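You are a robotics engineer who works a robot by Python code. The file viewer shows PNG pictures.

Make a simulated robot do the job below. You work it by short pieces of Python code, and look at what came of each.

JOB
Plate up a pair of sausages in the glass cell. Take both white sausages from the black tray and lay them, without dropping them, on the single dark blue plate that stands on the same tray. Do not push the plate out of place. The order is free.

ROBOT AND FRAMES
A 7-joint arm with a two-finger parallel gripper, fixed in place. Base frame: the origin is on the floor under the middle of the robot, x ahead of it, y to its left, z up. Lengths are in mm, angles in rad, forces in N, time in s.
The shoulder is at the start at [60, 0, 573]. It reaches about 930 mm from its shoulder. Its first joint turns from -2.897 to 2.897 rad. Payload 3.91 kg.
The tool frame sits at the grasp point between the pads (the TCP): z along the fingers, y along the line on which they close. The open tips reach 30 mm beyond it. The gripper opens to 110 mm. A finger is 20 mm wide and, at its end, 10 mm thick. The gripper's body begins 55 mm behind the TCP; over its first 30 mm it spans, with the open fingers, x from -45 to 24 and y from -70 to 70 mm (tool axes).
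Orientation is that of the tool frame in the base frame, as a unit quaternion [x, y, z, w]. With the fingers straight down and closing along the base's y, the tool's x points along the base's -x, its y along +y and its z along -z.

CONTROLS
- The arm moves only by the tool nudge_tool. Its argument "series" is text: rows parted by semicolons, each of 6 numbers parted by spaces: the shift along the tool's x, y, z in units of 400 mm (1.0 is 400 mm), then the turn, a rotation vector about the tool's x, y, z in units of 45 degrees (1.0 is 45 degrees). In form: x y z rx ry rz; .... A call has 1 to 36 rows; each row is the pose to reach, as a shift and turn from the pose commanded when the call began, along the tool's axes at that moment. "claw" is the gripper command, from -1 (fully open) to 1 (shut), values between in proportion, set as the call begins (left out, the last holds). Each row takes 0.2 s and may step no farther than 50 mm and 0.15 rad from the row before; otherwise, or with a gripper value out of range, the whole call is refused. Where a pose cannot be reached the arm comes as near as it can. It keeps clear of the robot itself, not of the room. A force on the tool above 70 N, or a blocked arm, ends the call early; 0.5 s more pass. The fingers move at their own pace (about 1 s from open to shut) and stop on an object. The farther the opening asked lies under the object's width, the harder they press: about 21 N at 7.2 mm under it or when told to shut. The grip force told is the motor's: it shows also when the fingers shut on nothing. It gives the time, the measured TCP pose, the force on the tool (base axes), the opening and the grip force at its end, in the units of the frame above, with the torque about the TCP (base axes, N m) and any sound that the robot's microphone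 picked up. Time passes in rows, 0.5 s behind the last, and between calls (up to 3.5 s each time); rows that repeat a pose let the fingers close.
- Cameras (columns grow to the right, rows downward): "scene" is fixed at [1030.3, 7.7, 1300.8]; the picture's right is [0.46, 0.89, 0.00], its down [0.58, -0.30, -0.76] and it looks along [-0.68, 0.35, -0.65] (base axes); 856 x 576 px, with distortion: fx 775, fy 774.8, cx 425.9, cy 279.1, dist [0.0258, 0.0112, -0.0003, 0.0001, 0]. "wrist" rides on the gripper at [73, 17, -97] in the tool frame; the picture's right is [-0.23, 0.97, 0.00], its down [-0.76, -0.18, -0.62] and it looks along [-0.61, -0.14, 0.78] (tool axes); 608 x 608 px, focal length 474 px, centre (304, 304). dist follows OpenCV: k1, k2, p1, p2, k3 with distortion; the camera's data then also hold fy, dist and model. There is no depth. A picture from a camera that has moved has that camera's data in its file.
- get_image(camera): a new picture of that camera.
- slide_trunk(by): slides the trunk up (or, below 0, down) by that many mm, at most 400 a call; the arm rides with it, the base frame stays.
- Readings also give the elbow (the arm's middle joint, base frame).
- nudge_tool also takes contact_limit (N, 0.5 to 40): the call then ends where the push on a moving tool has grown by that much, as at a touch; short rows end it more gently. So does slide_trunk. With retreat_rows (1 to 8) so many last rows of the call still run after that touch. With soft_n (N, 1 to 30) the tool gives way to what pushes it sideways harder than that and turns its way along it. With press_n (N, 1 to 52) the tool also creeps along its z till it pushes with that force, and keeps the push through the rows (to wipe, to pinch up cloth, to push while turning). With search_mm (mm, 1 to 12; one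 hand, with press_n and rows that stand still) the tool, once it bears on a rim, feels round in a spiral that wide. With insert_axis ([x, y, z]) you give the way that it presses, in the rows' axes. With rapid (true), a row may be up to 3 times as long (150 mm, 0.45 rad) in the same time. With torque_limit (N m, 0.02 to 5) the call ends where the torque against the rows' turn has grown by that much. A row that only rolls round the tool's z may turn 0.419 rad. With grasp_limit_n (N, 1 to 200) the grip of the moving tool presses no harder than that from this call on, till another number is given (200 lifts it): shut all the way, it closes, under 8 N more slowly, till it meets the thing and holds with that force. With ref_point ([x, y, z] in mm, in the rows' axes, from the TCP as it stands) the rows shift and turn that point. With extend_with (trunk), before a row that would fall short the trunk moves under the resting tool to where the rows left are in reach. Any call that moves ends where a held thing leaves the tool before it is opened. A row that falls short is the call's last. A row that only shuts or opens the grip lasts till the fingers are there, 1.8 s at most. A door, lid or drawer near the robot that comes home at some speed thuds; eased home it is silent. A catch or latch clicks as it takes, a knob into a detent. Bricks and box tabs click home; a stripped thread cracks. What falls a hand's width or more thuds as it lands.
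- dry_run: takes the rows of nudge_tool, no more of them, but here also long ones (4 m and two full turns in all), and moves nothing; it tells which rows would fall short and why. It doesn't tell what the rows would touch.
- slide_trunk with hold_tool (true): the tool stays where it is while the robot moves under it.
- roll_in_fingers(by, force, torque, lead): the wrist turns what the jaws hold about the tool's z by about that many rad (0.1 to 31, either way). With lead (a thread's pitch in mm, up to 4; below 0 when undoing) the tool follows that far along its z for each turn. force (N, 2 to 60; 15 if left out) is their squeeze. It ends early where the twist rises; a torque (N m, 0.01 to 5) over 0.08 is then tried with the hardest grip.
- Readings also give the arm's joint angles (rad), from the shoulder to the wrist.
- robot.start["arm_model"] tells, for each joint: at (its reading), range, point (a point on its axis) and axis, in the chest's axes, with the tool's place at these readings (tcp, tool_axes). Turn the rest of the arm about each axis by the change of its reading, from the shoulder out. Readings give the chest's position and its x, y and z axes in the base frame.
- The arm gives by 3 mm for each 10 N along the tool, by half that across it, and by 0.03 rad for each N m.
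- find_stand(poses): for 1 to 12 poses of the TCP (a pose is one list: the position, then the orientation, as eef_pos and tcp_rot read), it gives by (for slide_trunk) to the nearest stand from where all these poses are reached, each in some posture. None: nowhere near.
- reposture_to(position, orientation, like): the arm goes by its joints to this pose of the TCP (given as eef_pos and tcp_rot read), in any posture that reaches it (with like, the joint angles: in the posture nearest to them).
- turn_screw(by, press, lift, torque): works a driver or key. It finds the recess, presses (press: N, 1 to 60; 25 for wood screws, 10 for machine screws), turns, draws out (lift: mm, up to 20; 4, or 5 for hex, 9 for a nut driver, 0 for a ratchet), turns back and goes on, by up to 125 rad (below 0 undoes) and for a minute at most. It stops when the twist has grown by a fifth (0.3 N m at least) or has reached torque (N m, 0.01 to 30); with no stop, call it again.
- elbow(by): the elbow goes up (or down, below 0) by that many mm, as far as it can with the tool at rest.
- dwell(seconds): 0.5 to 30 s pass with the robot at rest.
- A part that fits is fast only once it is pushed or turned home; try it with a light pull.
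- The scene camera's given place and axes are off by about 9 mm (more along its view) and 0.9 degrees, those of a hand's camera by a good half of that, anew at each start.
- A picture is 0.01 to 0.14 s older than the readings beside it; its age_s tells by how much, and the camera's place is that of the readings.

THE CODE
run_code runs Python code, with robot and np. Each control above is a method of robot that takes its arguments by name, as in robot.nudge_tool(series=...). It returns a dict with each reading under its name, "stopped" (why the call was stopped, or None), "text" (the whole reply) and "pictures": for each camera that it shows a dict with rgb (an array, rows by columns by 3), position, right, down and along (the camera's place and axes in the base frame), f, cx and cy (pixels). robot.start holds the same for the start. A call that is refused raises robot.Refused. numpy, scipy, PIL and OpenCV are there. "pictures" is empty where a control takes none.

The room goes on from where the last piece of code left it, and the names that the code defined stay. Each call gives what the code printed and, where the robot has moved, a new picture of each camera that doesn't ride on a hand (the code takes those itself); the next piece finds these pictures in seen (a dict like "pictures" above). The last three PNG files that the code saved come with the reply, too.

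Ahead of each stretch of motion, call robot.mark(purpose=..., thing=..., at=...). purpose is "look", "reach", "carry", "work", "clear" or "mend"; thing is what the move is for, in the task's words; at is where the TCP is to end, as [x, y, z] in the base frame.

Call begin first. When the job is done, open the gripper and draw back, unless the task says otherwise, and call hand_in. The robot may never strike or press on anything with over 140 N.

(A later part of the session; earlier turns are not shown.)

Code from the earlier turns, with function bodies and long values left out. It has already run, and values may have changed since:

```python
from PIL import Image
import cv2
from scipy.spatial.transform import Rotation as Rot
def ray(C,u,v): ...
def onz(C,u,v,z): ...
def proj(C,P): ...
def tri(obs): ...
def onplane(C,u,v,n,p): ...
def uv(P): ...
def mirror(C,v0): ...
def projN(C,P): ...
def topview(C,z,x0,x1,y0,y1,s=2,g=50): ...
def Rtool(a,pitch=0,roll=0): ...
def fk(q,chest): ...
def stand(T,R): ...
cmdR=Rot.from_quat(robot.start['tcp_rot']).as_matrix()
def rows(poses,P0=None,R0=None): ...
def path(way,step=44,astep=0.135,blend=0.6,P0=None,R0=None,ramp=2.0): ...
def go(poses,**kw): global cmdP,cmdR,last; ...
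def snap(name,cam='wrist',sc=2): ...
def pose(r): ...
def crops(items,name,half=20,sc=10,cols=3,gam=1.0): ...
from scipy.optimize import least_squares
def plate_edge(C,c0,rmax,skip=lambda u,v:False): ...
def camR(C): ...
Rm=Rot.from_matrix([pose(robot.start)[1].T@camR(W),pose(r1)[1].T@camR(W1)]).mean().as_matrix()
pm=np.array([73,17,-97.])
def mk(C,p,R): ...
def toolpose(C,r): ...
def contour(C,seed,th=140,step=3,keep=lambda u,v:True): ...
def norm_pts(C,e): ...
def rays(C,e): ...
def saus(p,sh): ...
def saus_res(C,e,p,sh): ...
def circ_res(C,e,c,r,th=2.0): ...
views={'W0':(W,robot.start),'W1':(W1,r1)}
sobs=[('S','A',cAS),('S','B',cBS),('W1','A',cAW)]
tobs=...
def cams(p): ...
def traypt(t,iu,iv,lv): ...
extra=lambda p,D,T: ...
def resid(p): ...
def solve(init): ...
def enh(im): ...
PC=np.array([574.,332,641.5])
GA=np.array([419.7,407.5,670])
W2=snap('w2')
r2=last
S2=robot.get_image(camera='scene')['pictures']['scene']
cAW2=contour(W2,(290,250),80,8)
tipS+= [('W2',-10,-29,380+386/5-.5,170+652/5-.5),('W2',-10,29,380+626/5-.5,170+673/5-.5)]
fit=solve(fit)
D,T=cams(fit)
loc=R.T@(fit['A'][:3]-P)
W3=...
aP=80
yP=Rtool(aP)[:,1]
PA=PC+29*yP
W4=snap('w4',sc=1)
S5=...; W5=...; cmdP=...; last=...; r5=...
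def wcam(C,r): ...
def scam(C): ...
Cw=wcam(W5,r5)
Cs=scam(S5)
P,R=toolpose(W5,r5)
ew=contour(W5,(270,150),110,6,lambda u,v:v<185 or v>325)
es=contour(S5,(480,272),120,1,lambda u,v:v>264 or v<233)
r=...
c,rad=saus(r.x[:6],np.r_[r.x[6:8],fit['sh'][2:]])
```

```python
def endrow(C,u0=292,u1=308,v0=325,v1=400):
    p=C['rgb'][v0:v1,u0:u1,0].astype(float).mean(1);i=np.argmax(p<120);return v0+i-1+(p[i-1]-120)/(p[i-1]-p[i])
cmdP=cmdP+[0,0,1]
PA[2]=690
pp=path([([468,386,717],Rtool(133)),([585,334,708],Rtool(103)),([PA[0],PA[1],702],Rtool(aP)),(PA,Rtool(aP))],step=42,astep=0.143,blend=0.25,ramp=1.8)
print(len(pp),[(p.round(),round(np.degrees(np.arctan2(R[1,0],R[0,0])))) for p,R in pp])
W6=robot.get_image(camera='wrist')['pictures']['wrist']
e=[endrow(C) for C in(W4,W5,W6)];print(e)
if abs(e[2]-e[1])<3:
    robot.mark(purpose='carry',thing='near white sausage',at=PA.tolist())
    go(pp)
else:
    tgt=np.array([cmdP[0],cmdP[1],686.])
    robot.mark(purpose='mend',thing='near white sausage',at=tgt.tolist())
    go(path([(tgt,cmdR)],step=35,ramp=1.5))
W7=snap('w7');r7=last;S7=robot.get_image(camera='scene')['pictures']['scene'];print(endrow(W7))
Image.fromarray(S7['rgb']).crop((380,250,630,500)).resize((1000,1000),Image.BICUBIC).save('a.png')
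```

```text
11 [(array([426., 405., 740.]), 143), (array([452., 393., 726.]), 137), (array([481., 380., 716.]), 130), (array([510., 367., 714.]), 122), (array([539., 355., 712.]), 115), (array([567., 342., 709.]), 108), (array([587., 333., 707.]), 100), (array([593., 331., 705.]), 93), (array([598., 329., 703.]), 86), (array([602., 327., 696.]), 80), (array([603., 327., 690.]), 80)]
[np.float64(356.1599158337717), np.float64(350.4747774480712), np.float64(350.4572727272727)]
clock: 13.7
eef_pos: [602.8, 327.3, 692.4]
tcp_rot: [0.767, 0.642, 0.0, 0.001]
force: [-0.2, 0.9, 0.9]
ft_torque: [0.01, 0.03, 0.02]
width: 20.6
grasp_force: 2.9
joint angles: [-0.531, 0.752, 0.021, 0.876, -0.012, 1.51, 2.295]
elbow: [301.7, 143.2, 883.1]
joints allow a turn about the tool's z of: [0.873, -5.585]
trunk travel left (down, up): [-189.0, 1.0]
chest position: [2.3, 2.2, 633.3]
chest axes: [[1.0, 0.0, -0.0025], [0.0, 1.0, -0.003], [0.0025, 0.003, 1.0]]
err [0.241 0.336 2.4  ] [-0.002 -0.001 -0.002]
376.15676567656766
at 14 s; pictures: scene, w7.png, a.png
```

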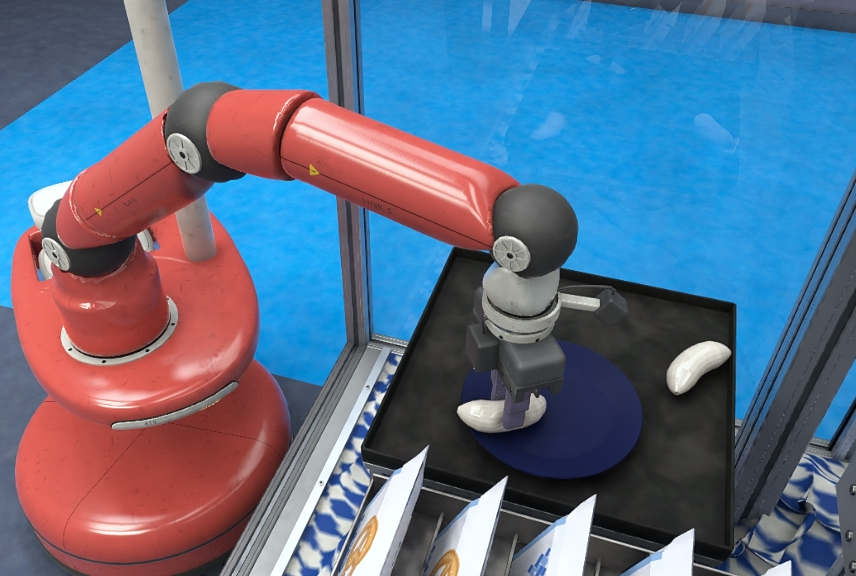

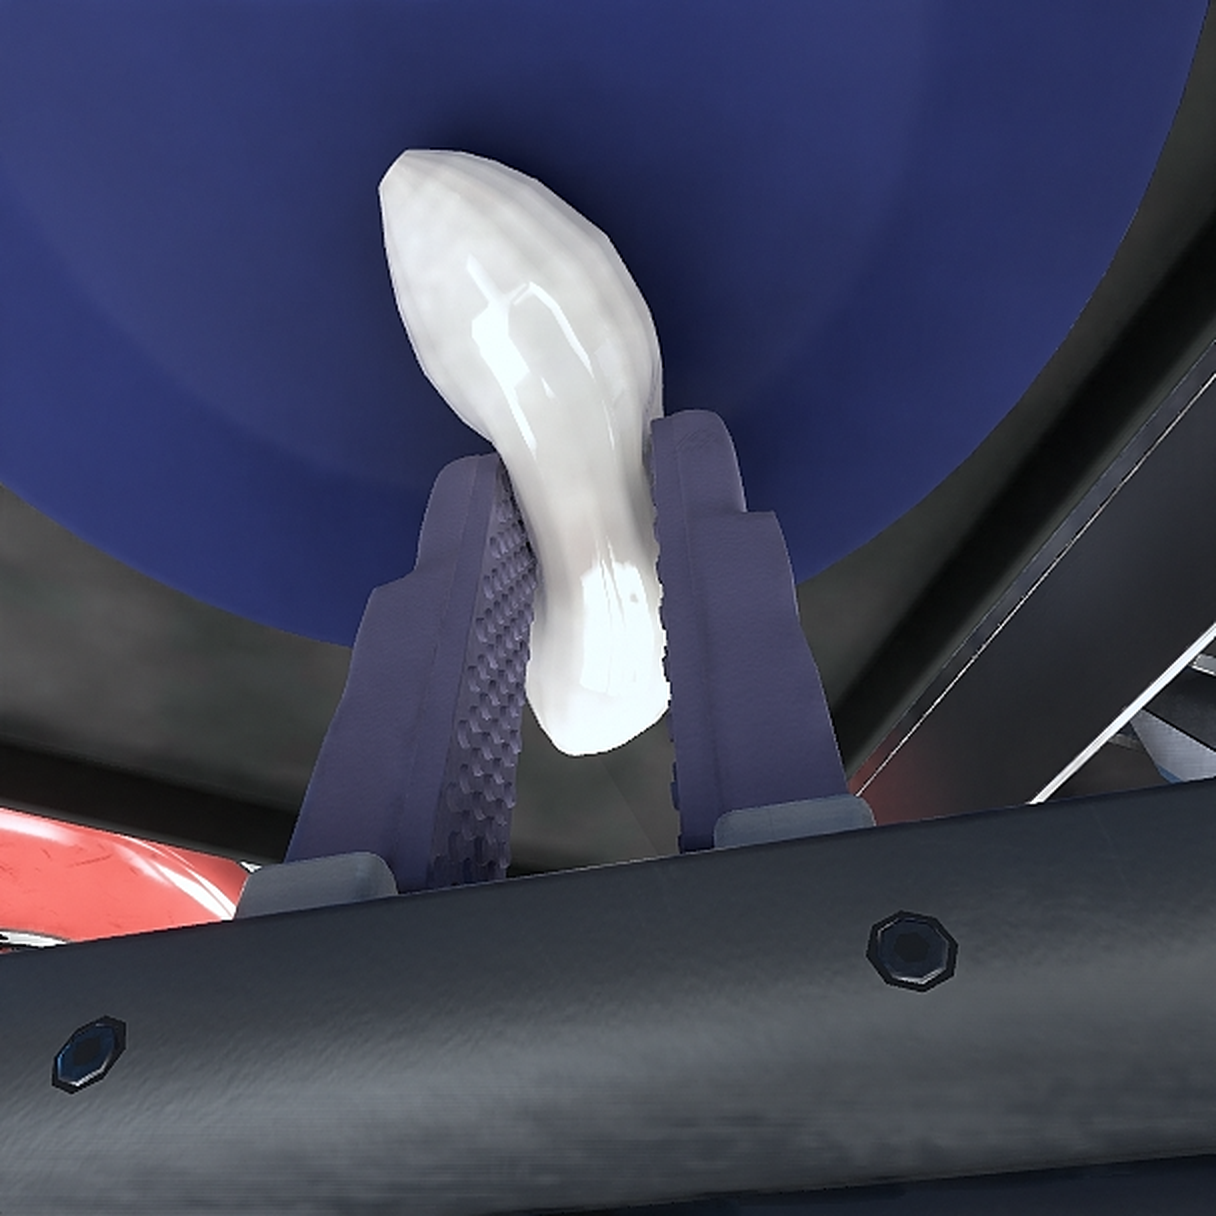

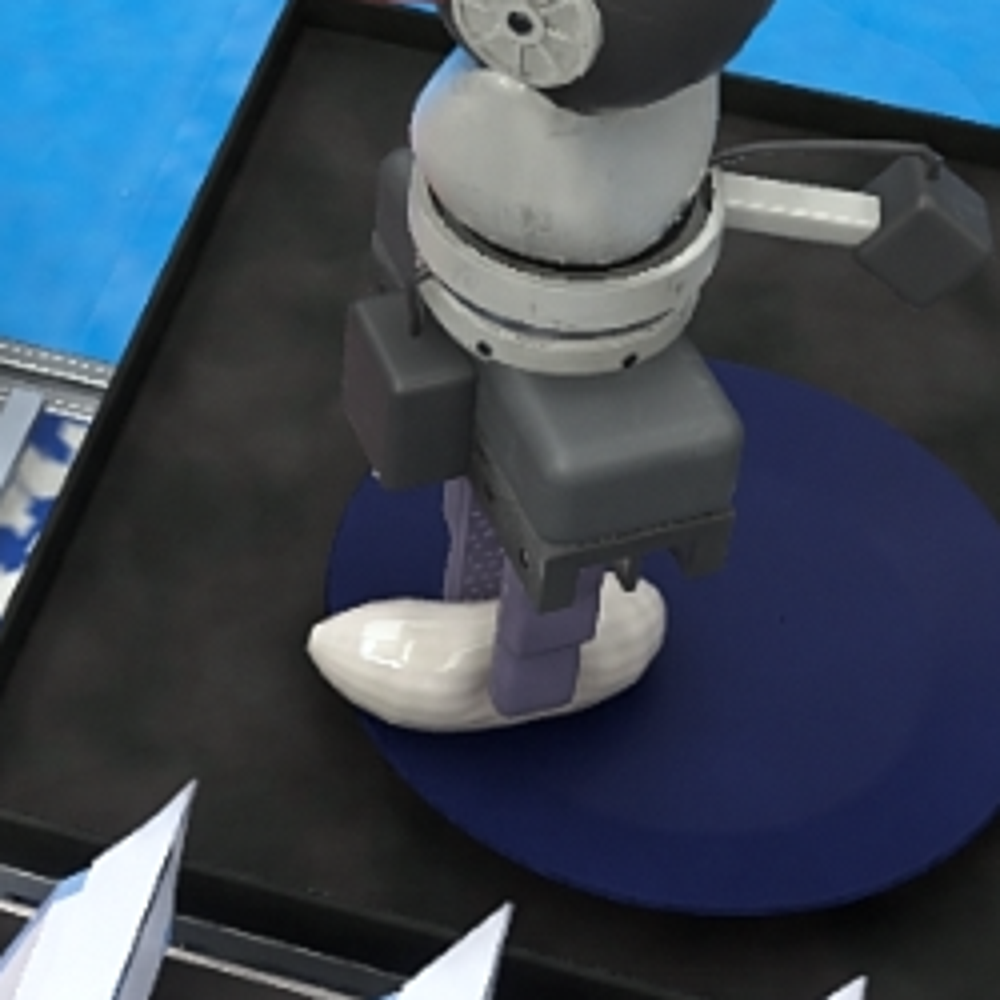

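```python
Cs=scam(S7);Cw=wcam(W7,r7)
def fitplate(C,c0,skip=lambda u,v:False,z=None):
    e=plate_edge(C,c0,135,skip)
    r=least_squares(lambda p:circ_res(C,e,np.r_[p[:2],fit['plate'][2]],fit['plate'][3]),onz(C,*c0,651)[:2],loss='cauchy',f_scale=1)
    return r.x,int((abs(r.fun)<1).sum()),len(e)
print('S2',fitplate(scam(S2),(495,403)),'S5',fitplate(scam(S5),(495,403)))
e=plate_edge(Cs,(575,430),135,lambda u,v:(u<570 and v<437))
r=least_squares(lambda p:circ_res(Cs,e,p,fit['plate'][3]),[605,380,651],loss='cauchy');print(r.x,(abs(r.fun)<1).sum(),len(e),uv(r.x),uv(fit['plate'][:3]))
Image.fromarray(np.hstack([topview(scam(S5),650,430,830,150,600),topview(Cs,650,430,830,150,600)])).save('a.png')
Image.fromarray(topview(Cw,650,480,740,220,480,4)).save('b.png')
Image.fromarray(np.hstack([W5['rgb'],W6['rgb']])).save('c.png')
```

```text
S2 (array([573.562, 332.122]), 60, 60) S5 (array([573.572, 332.124]), 60, 60)
[605.809 382.698 649.71 ] 44 44 [ 699. -160.  650.] [ 640. -173.  651.]
at 14 s; pictures: a.png, b.png, c.png
```

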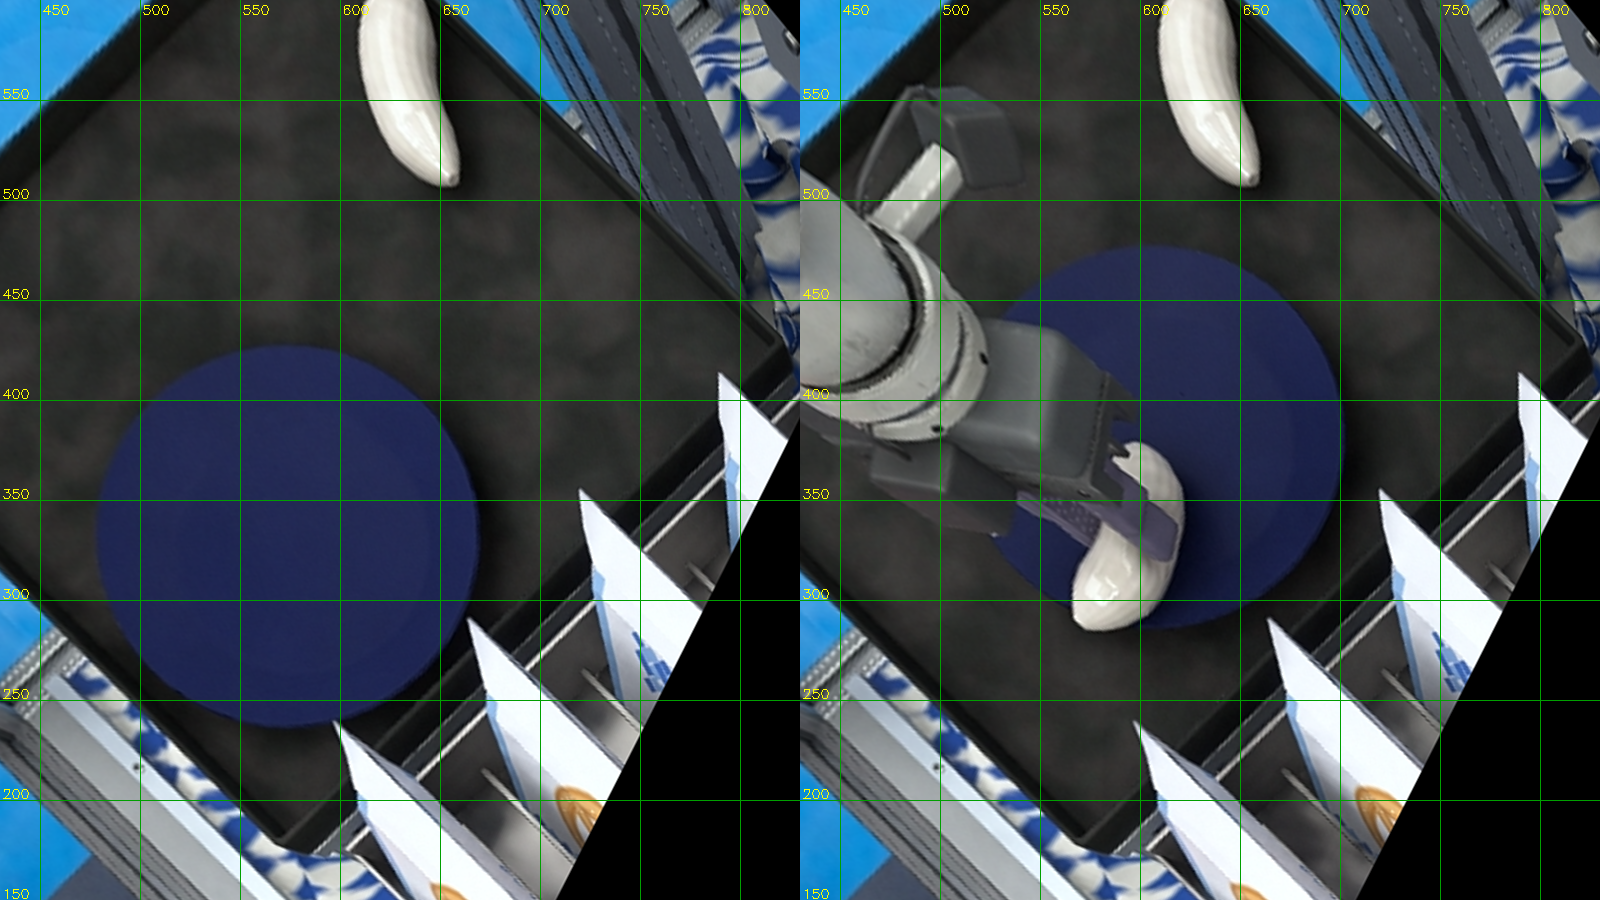

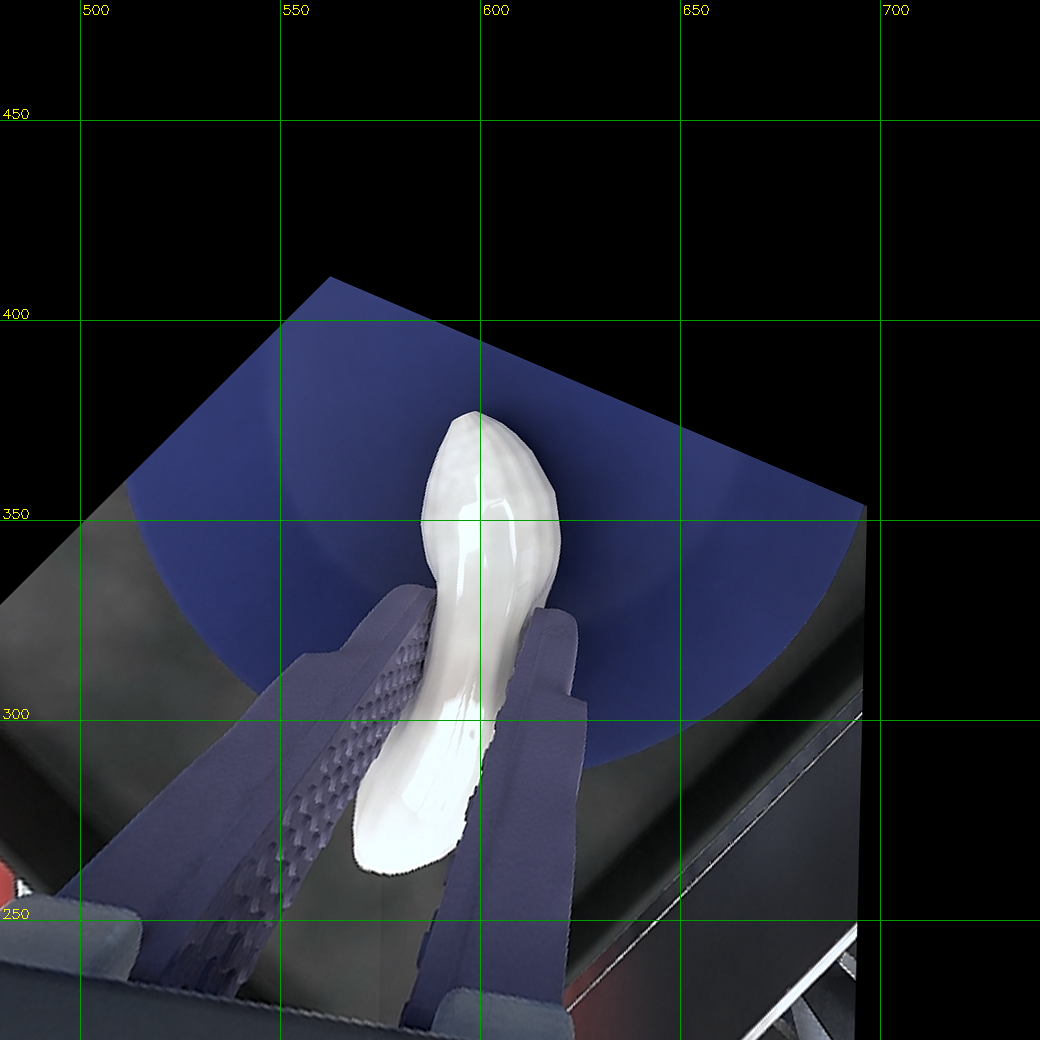

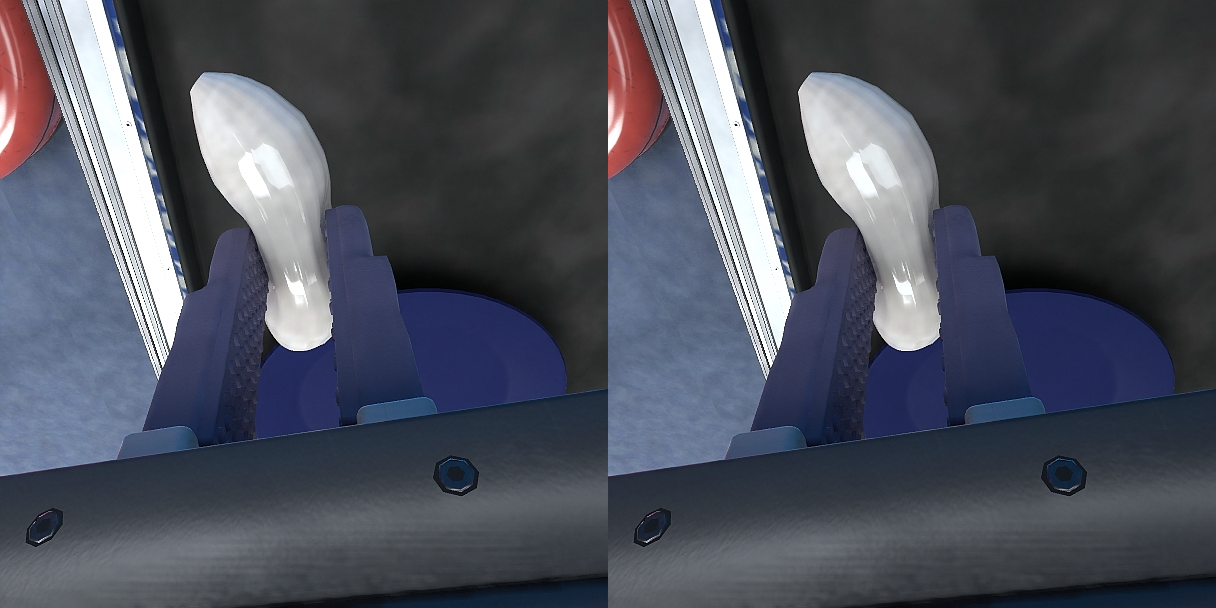

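```python
print(toolpose(W7,r7)[0],cmdP)
PC=np.array([605.8,382.7,641]);aP=72;yP=Rtool(aP)[:,1];xP=Rtool(aP)[:,0]
RA=Rtool(aP,0,9);PA=PC+26*yP-1*xP+[0,0,16]-RA@[0,0,31]
pp=path([(cmdP+[2,5,18],Rtool(79,0,2)),(PA+[0,0,15],RA),(PA,RA)],step=16,blend=0.4,ramp=1.8)
d=robot.dry_run(series=rows(pp));print(len(pp),PA,d['text'],[round(np.linalg.norm(p-205*R[:,2]-[62,2,633])) for p,R in pp])
print(robot.dry_run(series=rows([(PA,RA),(PA+[-6,0,25],Rtool(aP,8,9)),([620,480,725],Rtool(97,47,10)),([628,540,670],Rtool(97,47,10)),(PC-29*yP+[0,-14,70],Rtool(aP,47,10)),(PC-29*yP+[0,-14,35],Rtool(aP,47,10))]))['text'])
if 'every row' in d['text']:
    robot.mark(purpose='carry',thing='near white sausage',at=PA.tolist())
    go(pp)
    W8=snap('w8');r8=last;S8=robot.get_image(camera='scene')['pictures']['scene'];print(endrow(W8),toolpose(W8,r8)[0])
    Image.fromarray(S8['rgb']).crop((420,250,670,500)).resize((1000,1000),Image.BICUBIC).save('a.png')
```

```text
[603.13  326.467 691.666] [602.559 326.964 690.   ]
7 [625.606 375.213 687.618] every row is in reach [684, 689, 695, 702, 708, 706, 705]
every row is in reach
clock: 15.7
eef_pos: [626.0, 376.4, 688.3]
tcp_rot: [0.806, 0.586, 0.048, 0.064]
force: [0.1, 0.2, 2.5]
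ft_torque: [-0.03, -0.03, 0.03]
width: 20.6
grasp_force: 2.9
joint angles: [-0.642, 0.874, -0.056, 0.665, -0.082, 1.501, 2.494]
elbow: [310.3, 184.6, 846.4]
joints allow a turn about the tool's z of: [0.524, -5.76]
trunk travel left (down, up): [-189.0, 1.0]
chest position: [1.0, 2.9, 634.0]
chest axes: [[1.0, 0.0, -0.0026], [0.0, 1.0, -0.0033], [0.0026, 0.0033, 1.0]]
err [0.394 1.187 0.682] [ 0.001 -0.004  0.001]
361.74473161033796 [625.787 375.385 689.281]
at 16 s; pictures: scene, w8.png, a.png
```

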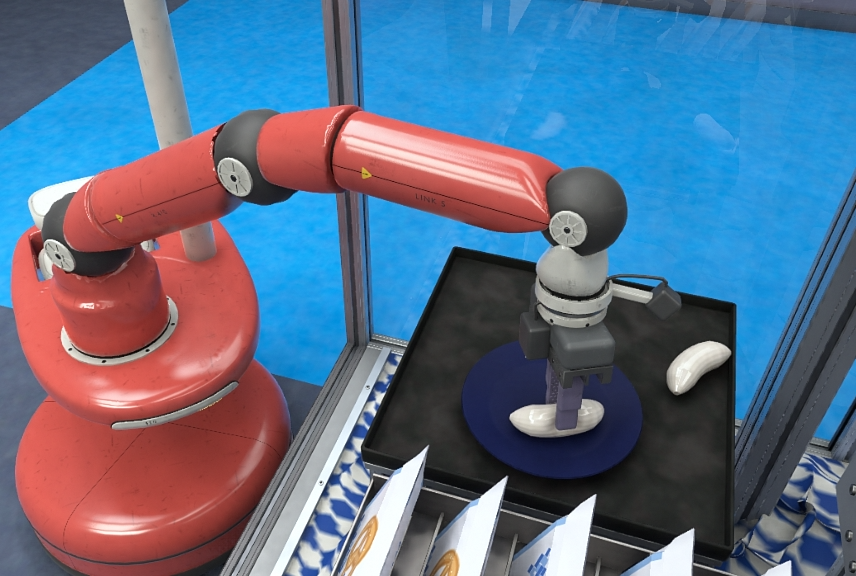

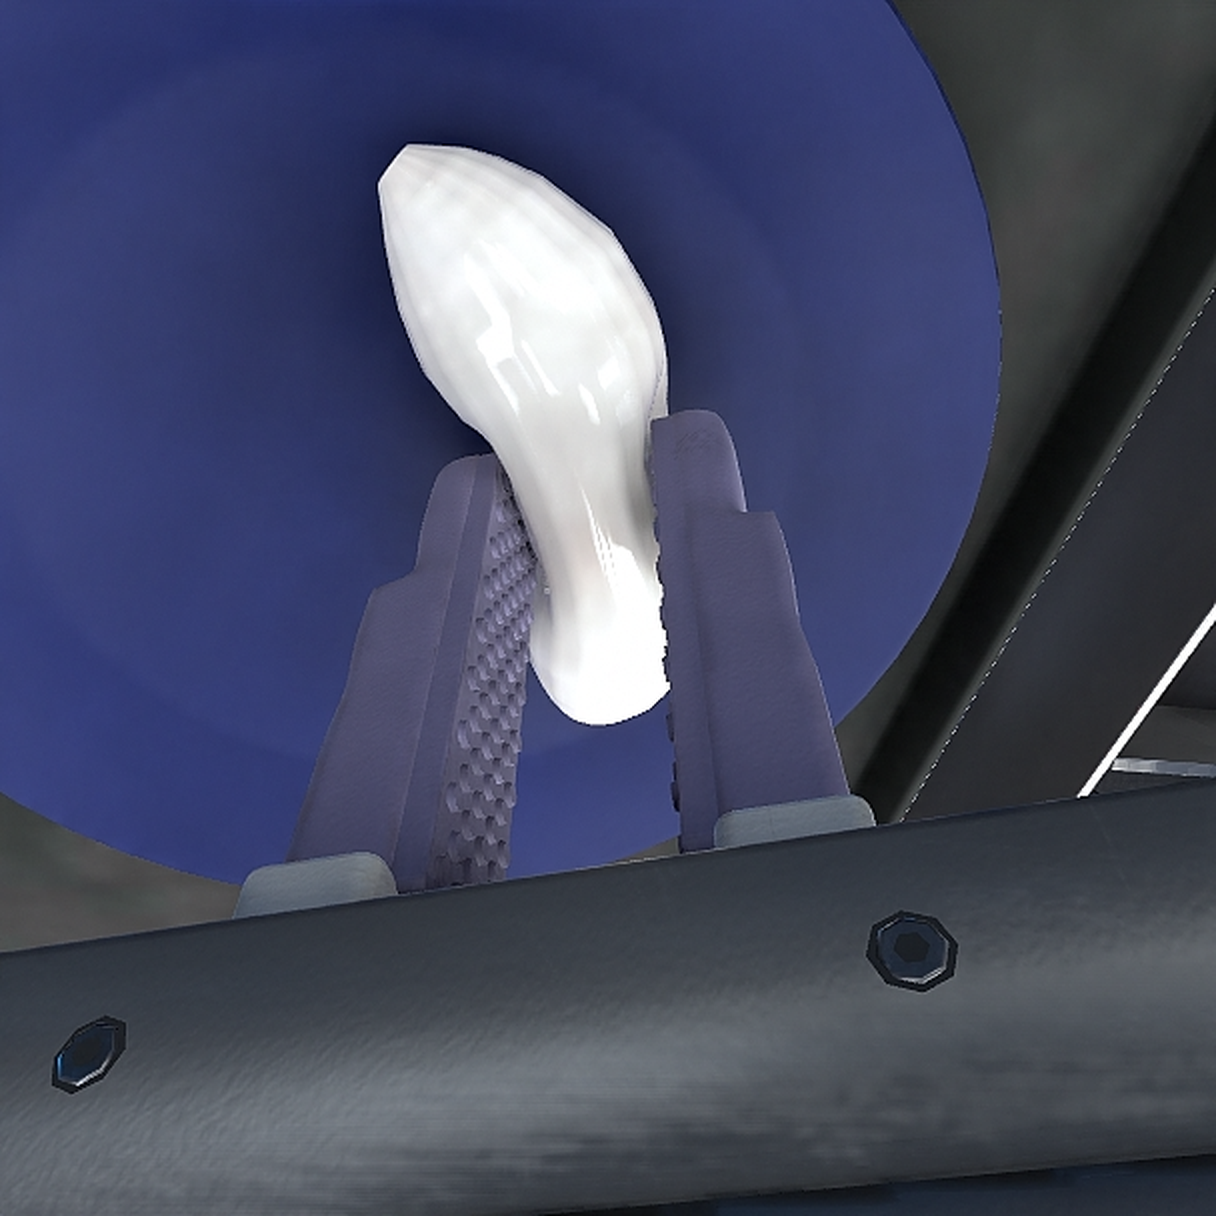

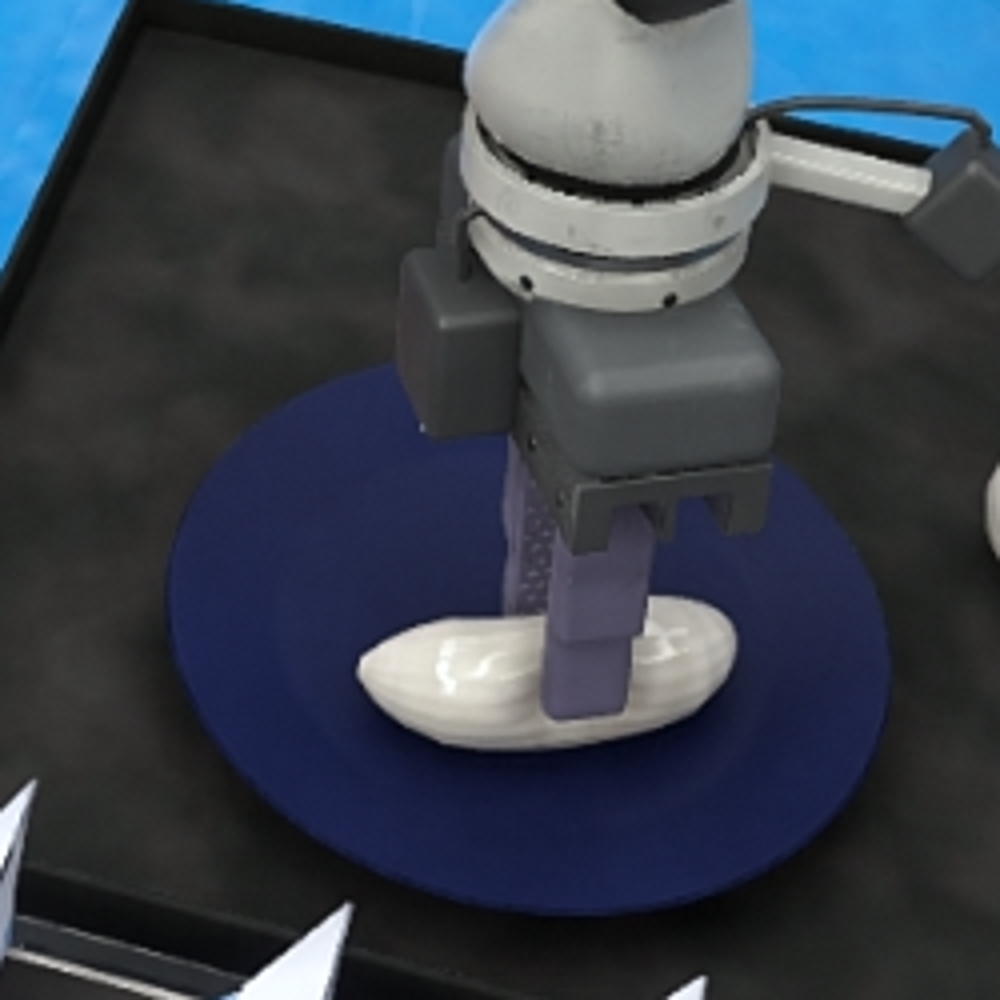

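```python
cmdP=cmdP+[0.3,-0.1,1.4]
RB=Rtool(98,45,12);Bc=fit['B'][:3].copy()
upB=-Rtool(98,0,12)[:,2]
GB=Bc-RB@[-3.5,0,23.5];print(GB,np.linalg.norm(GB-205*RB[:,2]-[62,2,633]),(GB+RB@[-10,-35,30]))
preB=GB+42*upB+[0,-8,0]
p1=[(cmdP,cmdR)]*3
lift=cmdP-32*cmdR[:,2]
p1+=path([(lift,cmdR)],step=20,ramp=1.2)
p2=path([([620,455,728],Rtool(86,26,11)),(preB,RB)],step=36,astep=0.12,P0=lift,R0=cmdR)
d=robot.dry_run(series=rows(p1+p2));print(len(p1),len(p2),d['text'],[round(np.linalg.norm(p-205*R[:,2]-[62,2,633])) for p,R in p1+p2])
if 'every row' in d['text']:
    robot.mark(purpose='clear',thing='near white sausage',at=lift.tolist())
    go(p1,claw=1-2*50/110)
    if not last['stopped'] and last['width']>45:
        robot.mark(purpose='reach',thing='far white sausage',at=GB.tolist())
        go(p2)
    W9=snap('w9');r9=last;S9=robot.get_image(camera='scene')['pictures']['scene'];print(toolpose(W9,r9)[0],cmdP)
    Image.fromarray(S9['rgb']).crop((450,180,780,510)).resize((1320,1320),Image.BICUBIC).save('a.png')
```

```text
[628.41  540.999 670.25 ] 703.6314290776036 [598.363 551.058 635.307]
6 11 every row is in reach [706, 706, 706, 708, 713, 715, 714, 710, 704, 699, 695, 692, 692, 694, 698, 702, 703]
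clock: 17.9
eef_pos: [622.4, 377.7, 721.2]
tcp_rot: [0.806, 0.586, 0.047, 0.064]
force: [0.1, -0.2, 0.8]
ft_torque: [0.01, 0.02, -0.01]
width: 49.7
grasp_force: 0.1
joint angles: [-0.644, 0.904, -0.058, 0.513, -0.08, 1.623, 2.487]
elbow: [316.5, 190.0, 837.8]
joints allow a turn about the tool's z of: [0.524, -5.585]
trunk travel left (down, up): [-189.0, 1.0]
chest position: [1.1, 3.0, 633.9]
chest axes: [[1.0, 0.0, -0.0028], [0.0, 1.0, -0.0035], [0.0028, 0.0035, 1.0]]
err [1.255 1.04  0.576] [ 0.    -0.002  0.001]
clock: 20.5
eef_pos: [619.7, 531.1, 710.9]
tcp_rot: [0.573, 0.718, 0.323, -0.225]
force: [0.0, -0.2, 0.4]
ft_torque: [0.01, 0.02, 0.01]
width: 49.7
grasp_force: 0.1
joint angles: [-0.48, 0.941, 0.387, 0.686, 0.333, 1.016, 1.871]
elbow: [340.5, 161.8, 828.9]
joints allow a turn about the tool's z of: [1.222, -5.236]
trunk travel left (down, up): [-189.0, 1.0]
chest position: [1.3, 3.0, 634.0]
chest axes: [[1.0, 0.0, -0.0031], [0.0, 1.0, -0.0034], [0.0031, 0.0034, 1.0]]
err [-0.063 -0.684 -0.432] [ 0.003  0.002 -0.002]
[620.068 531.869 710.812] [619.763 531.784 711.332]
at 20 s; pictures: scene, w9.png, a.png
```

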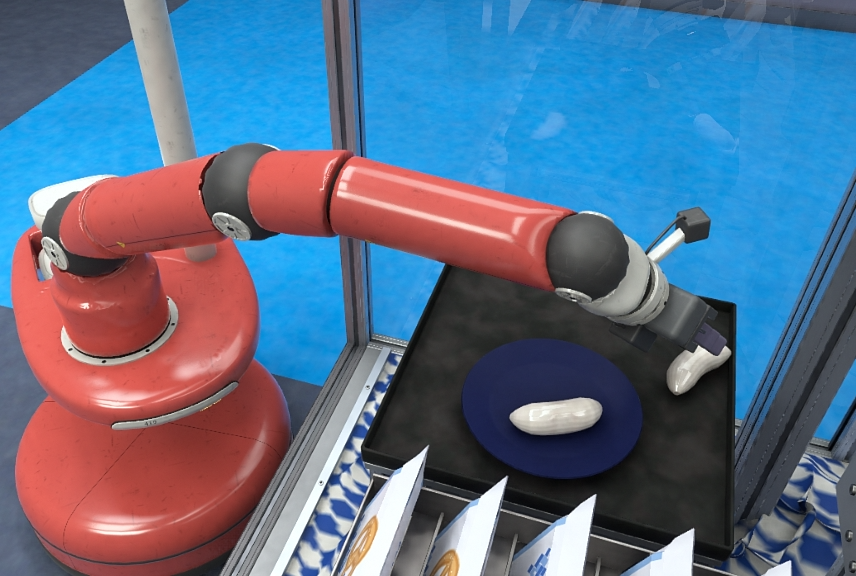

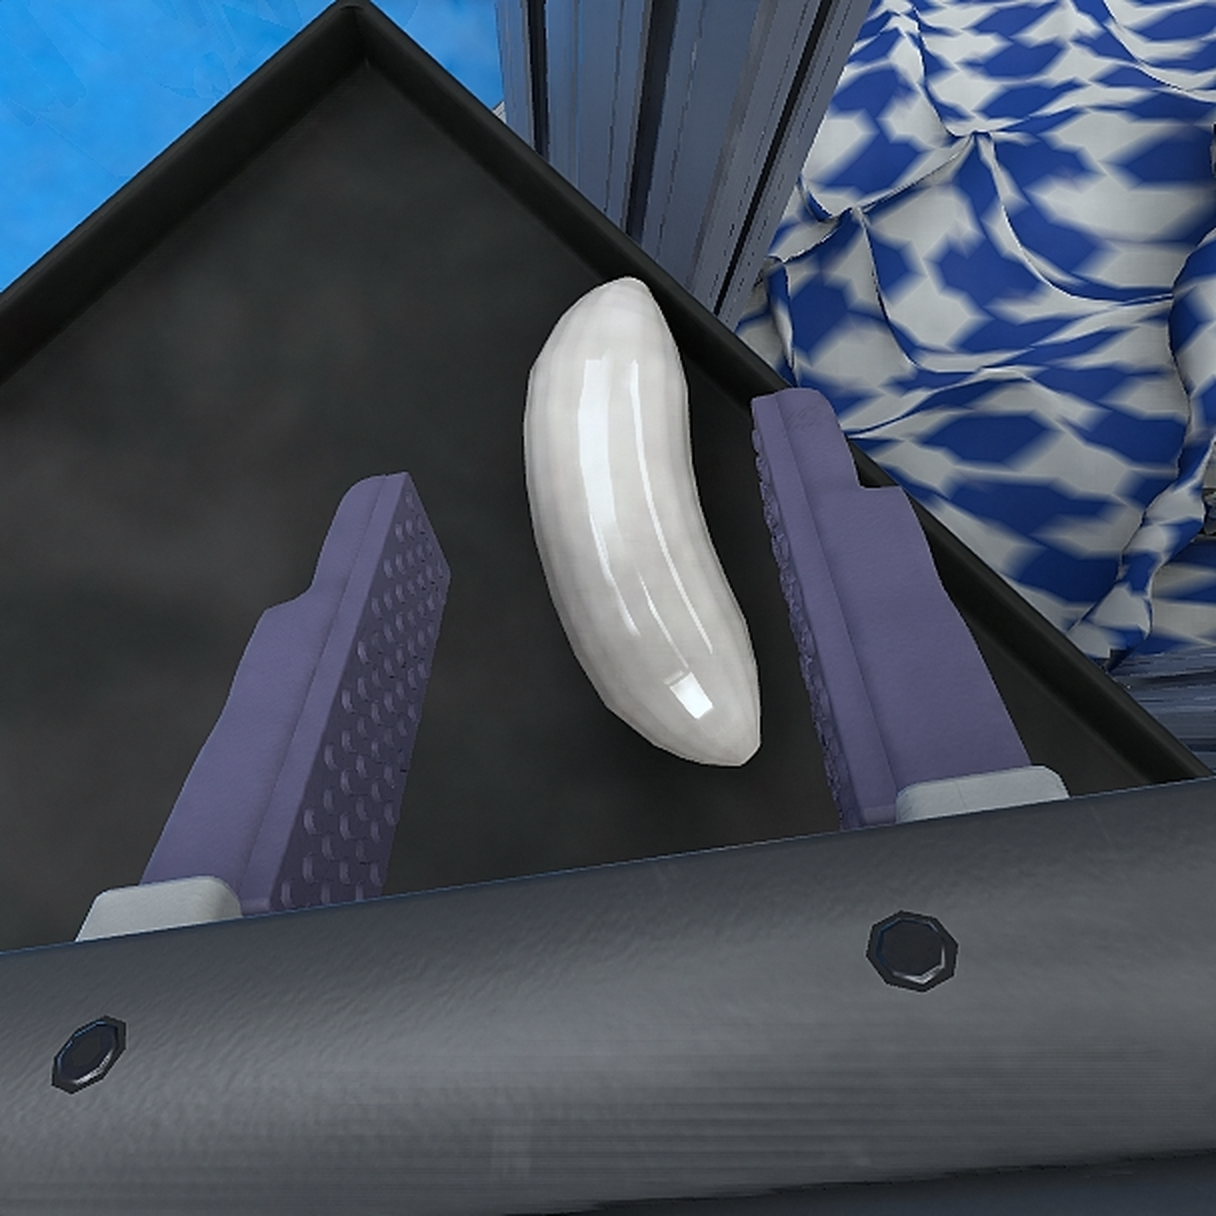

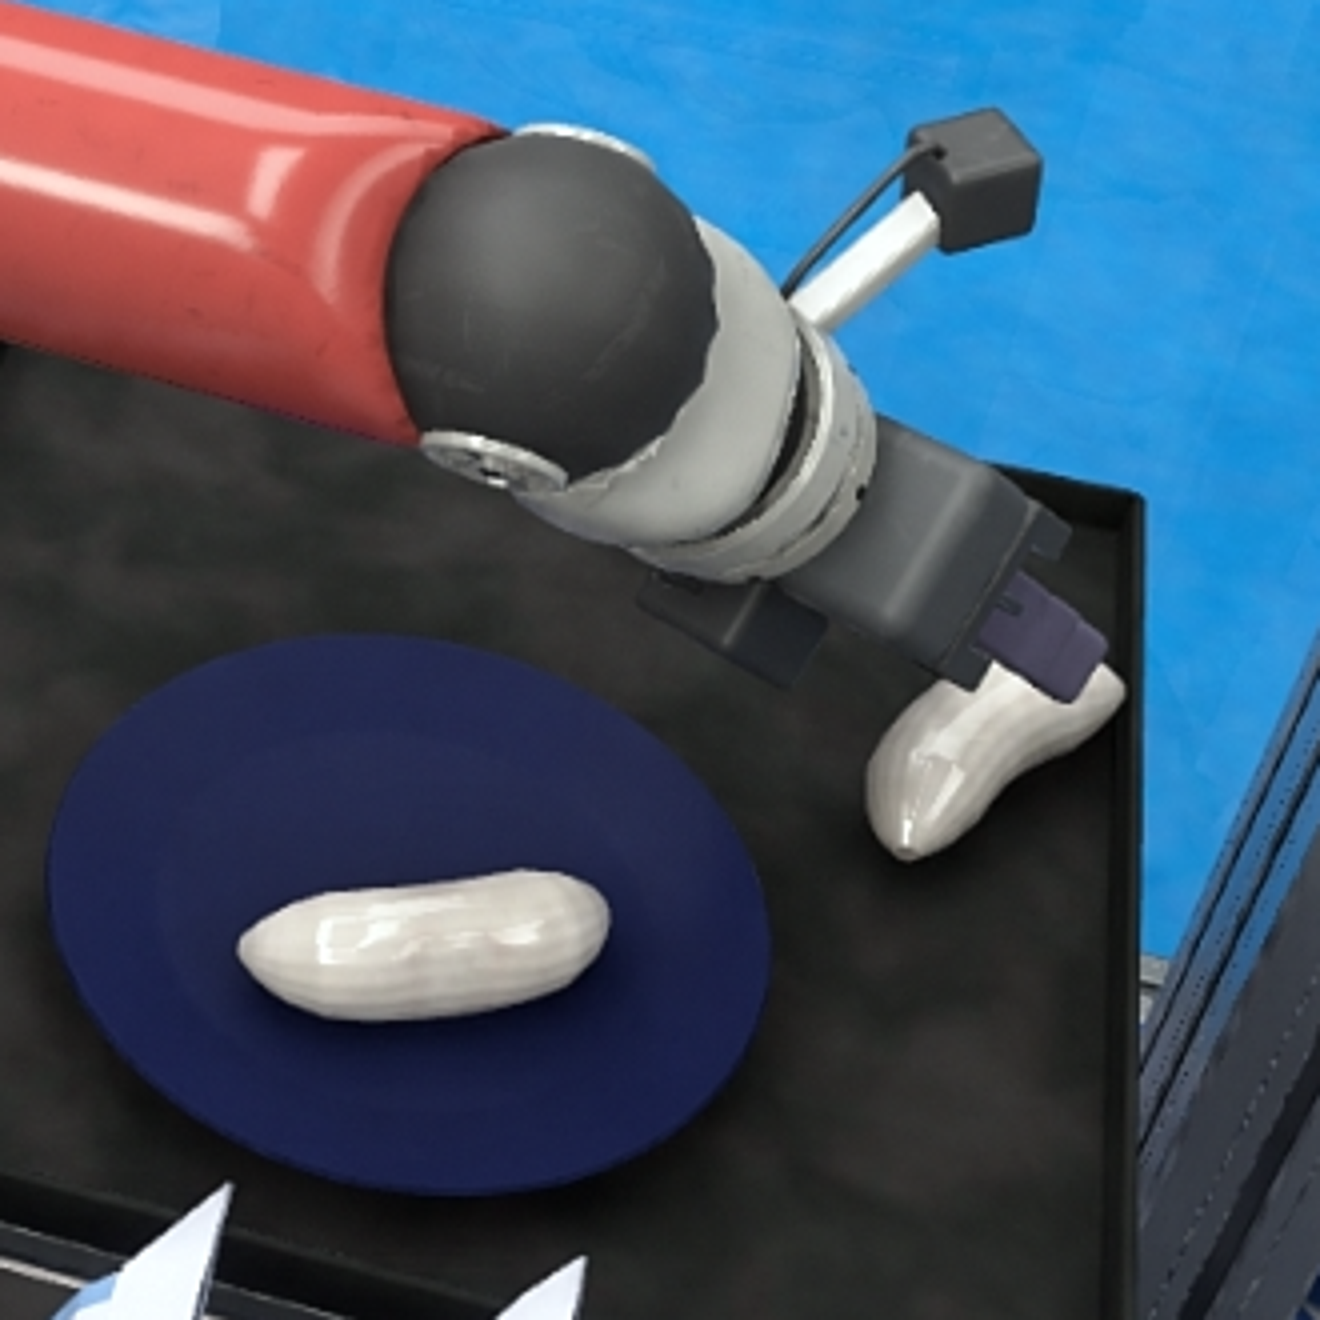

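```python
cBW=contour(W9,(310,260),100,6)
views['W9']=(W9,r9);sobs.append(('W9','B',cBW));tobs.append(('W9',1,1,1,183.3,32,1.5))
print(proj(wcam(W9,r9),traypt(fit['tray'],1,1,1)))
fit=solve(fit);D,T=cams(fit)
P,R=T['W9'];print(P,cmdP)
a=np.array(Image.fromarray(S9['rgb']).crop((660,300,760,400)).resize((900,900),Image.BICUBIC))
for y in(25,35):
    for x in(-10,10):
        u,v=proj(D['S'],P+R@[x,y,30]);cv2.circle(a,(int((u+.5-660)*9),int((v+.5-300)*9)),3,(255,0,0),-1)
Image.fromarray(np.hstack([a,topview(D['W9'],fit['B'][2],560,710,480,630,6,20)])).save('a.png')
eA=contour(S9,(555,415),115,2);Cs=scam(S9)
r=least_squares(lambda p:saus_res(Cs,eA,np.r_[p[:2],657,p[2:]],fit['sh']),[630,374,1.25,-.3,0],x_scale='jac');Anew=np.r_[r.x[:2],657,r.x[2:]];print(Anew,np.sqrt((r.fun**2).mean()))
```

```text
[184.722  22.851]
sc [-11.891   0.905 -13.812  -6.83    7.928 -10.827] +- [2.41 2.38 2.18 2.18 2.32 1.97]
wc [ 0.156  2.345  4.121 -0.291  1.818 -0.815] +- [0.44 0.46 0.87 2.57 2.55 2.17]
scr [196.968 337.291 281.621  -0.781 200.568] +- [1.59 1.22 2.4  0.   0.78]
plate [572.889 332.184 651.498  94.735] +- [0.71 0.73 1.01 0.3 ]
tray [566.859 177.832 648.626   0.788 358.179 342.983  13.053   5.27 ] +- [1.06 1.1  1.24 0.   1.39 1.64 1.37 0.83]
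A [419.198 407.499 651.434   2.534  -0.295   0.022] +- [0.67 0.66 1.08 0.   0.06 0.01]
B [628.472 556.835 651.326  -1.363  -0.162   0.016] +- [0.82 0.93 1.13 0.   0.07 0.01]
sh [44.853  0.012 15.9    0.64   3.884] +- [3.12 0.   0.11 0.17 0.16]
tip [ 9.948 55.477 29.66 ] +- [0.19 0.25 0.65]
W0 [ 0.181 -0.258  0.19   0.935 -0.836  0.335] +- [0.91 0.94 0.93 2.15 2.04 1.96]
W1 [-0.448  0.118 -0.192 -0.21   0.299 -1.796] +- [0.67 0.66 0.74 1.97 1.96 1.86]
W2 [ 0.039 -0.124  0.944  0.001 -0.631  0.23 ] +- [0.66 0.65 0.72 2.49 2.48 2.4 ]
W9 [ 0.559  0.238 -0.559 -0.577  0.887  0.931] +- [0.81 0.84 0.81 2.42 2.46 2.42]
{'prior': 1.0, 'views': 0.36, 'scr': 0.28, 'tray': 0.79, 'plate': 0.27, 'saus': 0.49, 'tipW': 0.43, 'tipS': 0.23, 'sp': 0.73, 'extra': 0.0}
[620.626 532.107 710.253] [619.763 531.784 711.332]
[629.216 374.071 657.      1.208  -0.487  -0.054] 0.3707180392389511
at 20 s; pictures: a.png
```

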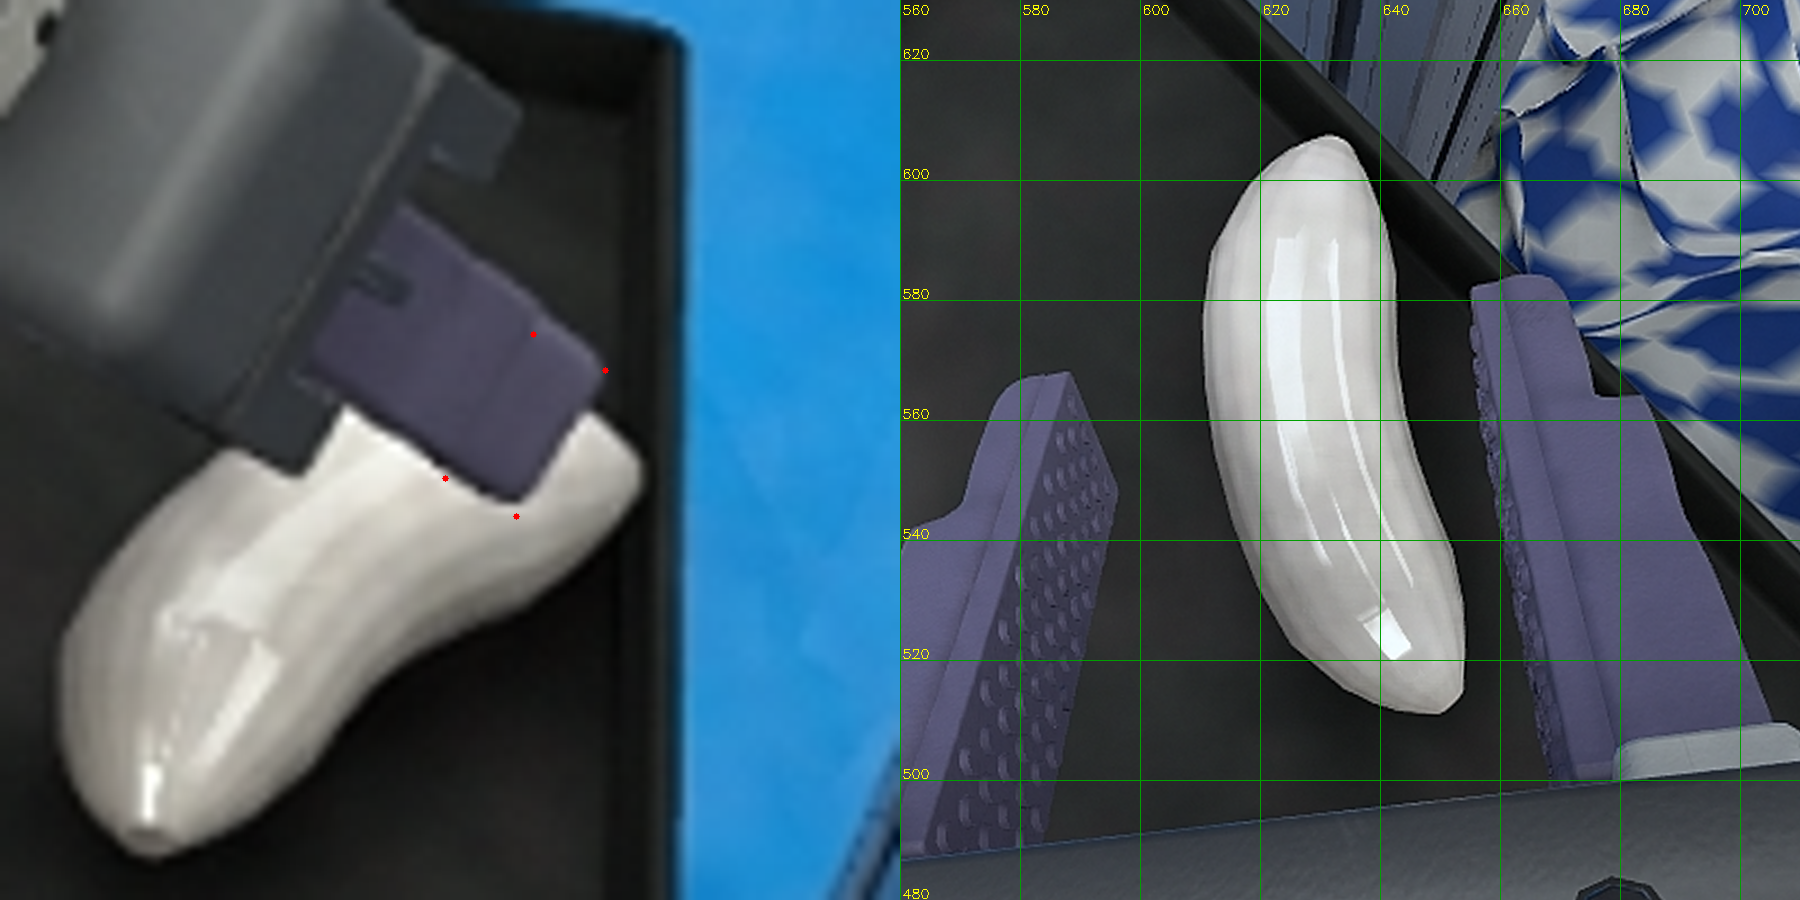

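```python
cmdP=cmdP+0.8*(T['W9'][0]-cmdP)
Bc=fit['B'][:3].copy()
GB=Bc-RB@[-3,-0.3,23];print(GB,GB+RB@[-10,-33,30],[uv(GB+RB@[x,33,30]) for x in(-10,10)])
pp=path([(GB+20*upB,RB),(GB,RB)],step=14,ramp=2)
d=robot.dry_run(series=rows(pp));print(len(pp),d['text'])
robot.mark(purpose='reach',thing='far white sausage',at=GB.tolist())
go(pp,claw=1-2*46/110)
W10=snap('w10');r10=last;S10=robot.get_image(camera='scene')['pictures']['scene'];print(toolpose(W10,r10)[0],cmdP)
Image.fromarray(S10['rgb']).crop((600,270,760,430)).resize((960,960),Image.BICUBIC).save('a.png')
```

```text
[626.945 542.339 669.371] [598.836 552.67  634.844] [array([866., -74., 649.]), array([872., -61., 662.])]
6 every row is in reach
clock: 22.0
eef_pos: [626.2, 541.1, 670.3]
tcp_rot: [0.573, 0.719, 0.322, -0.224]
force: [0.1, 0.1, -0.7]
ft_torque: [-0.01, 0.02, -0.02]
width: 46.7
grasp_force: 0.0
joint angles: [-0.485, 0.997, 0.389, 0.698, 0.339, 0.96, 1.836]
elbow: [344.9, 167.0, 808.2]
joints allow a turn about the tool's z of: [1.222, -5.236]
trunk travel left (down, up): [-189.0, 1.0]
chest position: [1.3, 3.0, 634.0]
chest axes: [[1.0, 0.0, -0.0032], [0.0, 1.0, -0.0035], [0.0032, 0.0035, 1.0]]
err [-0.745 -1.239  0.929] [-0.     0.001 -0.001]
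[626.205 541.195 670.038] [626.945 542.339 669.371]
at 22 s; pictures: scene, w10.png, a.png
```

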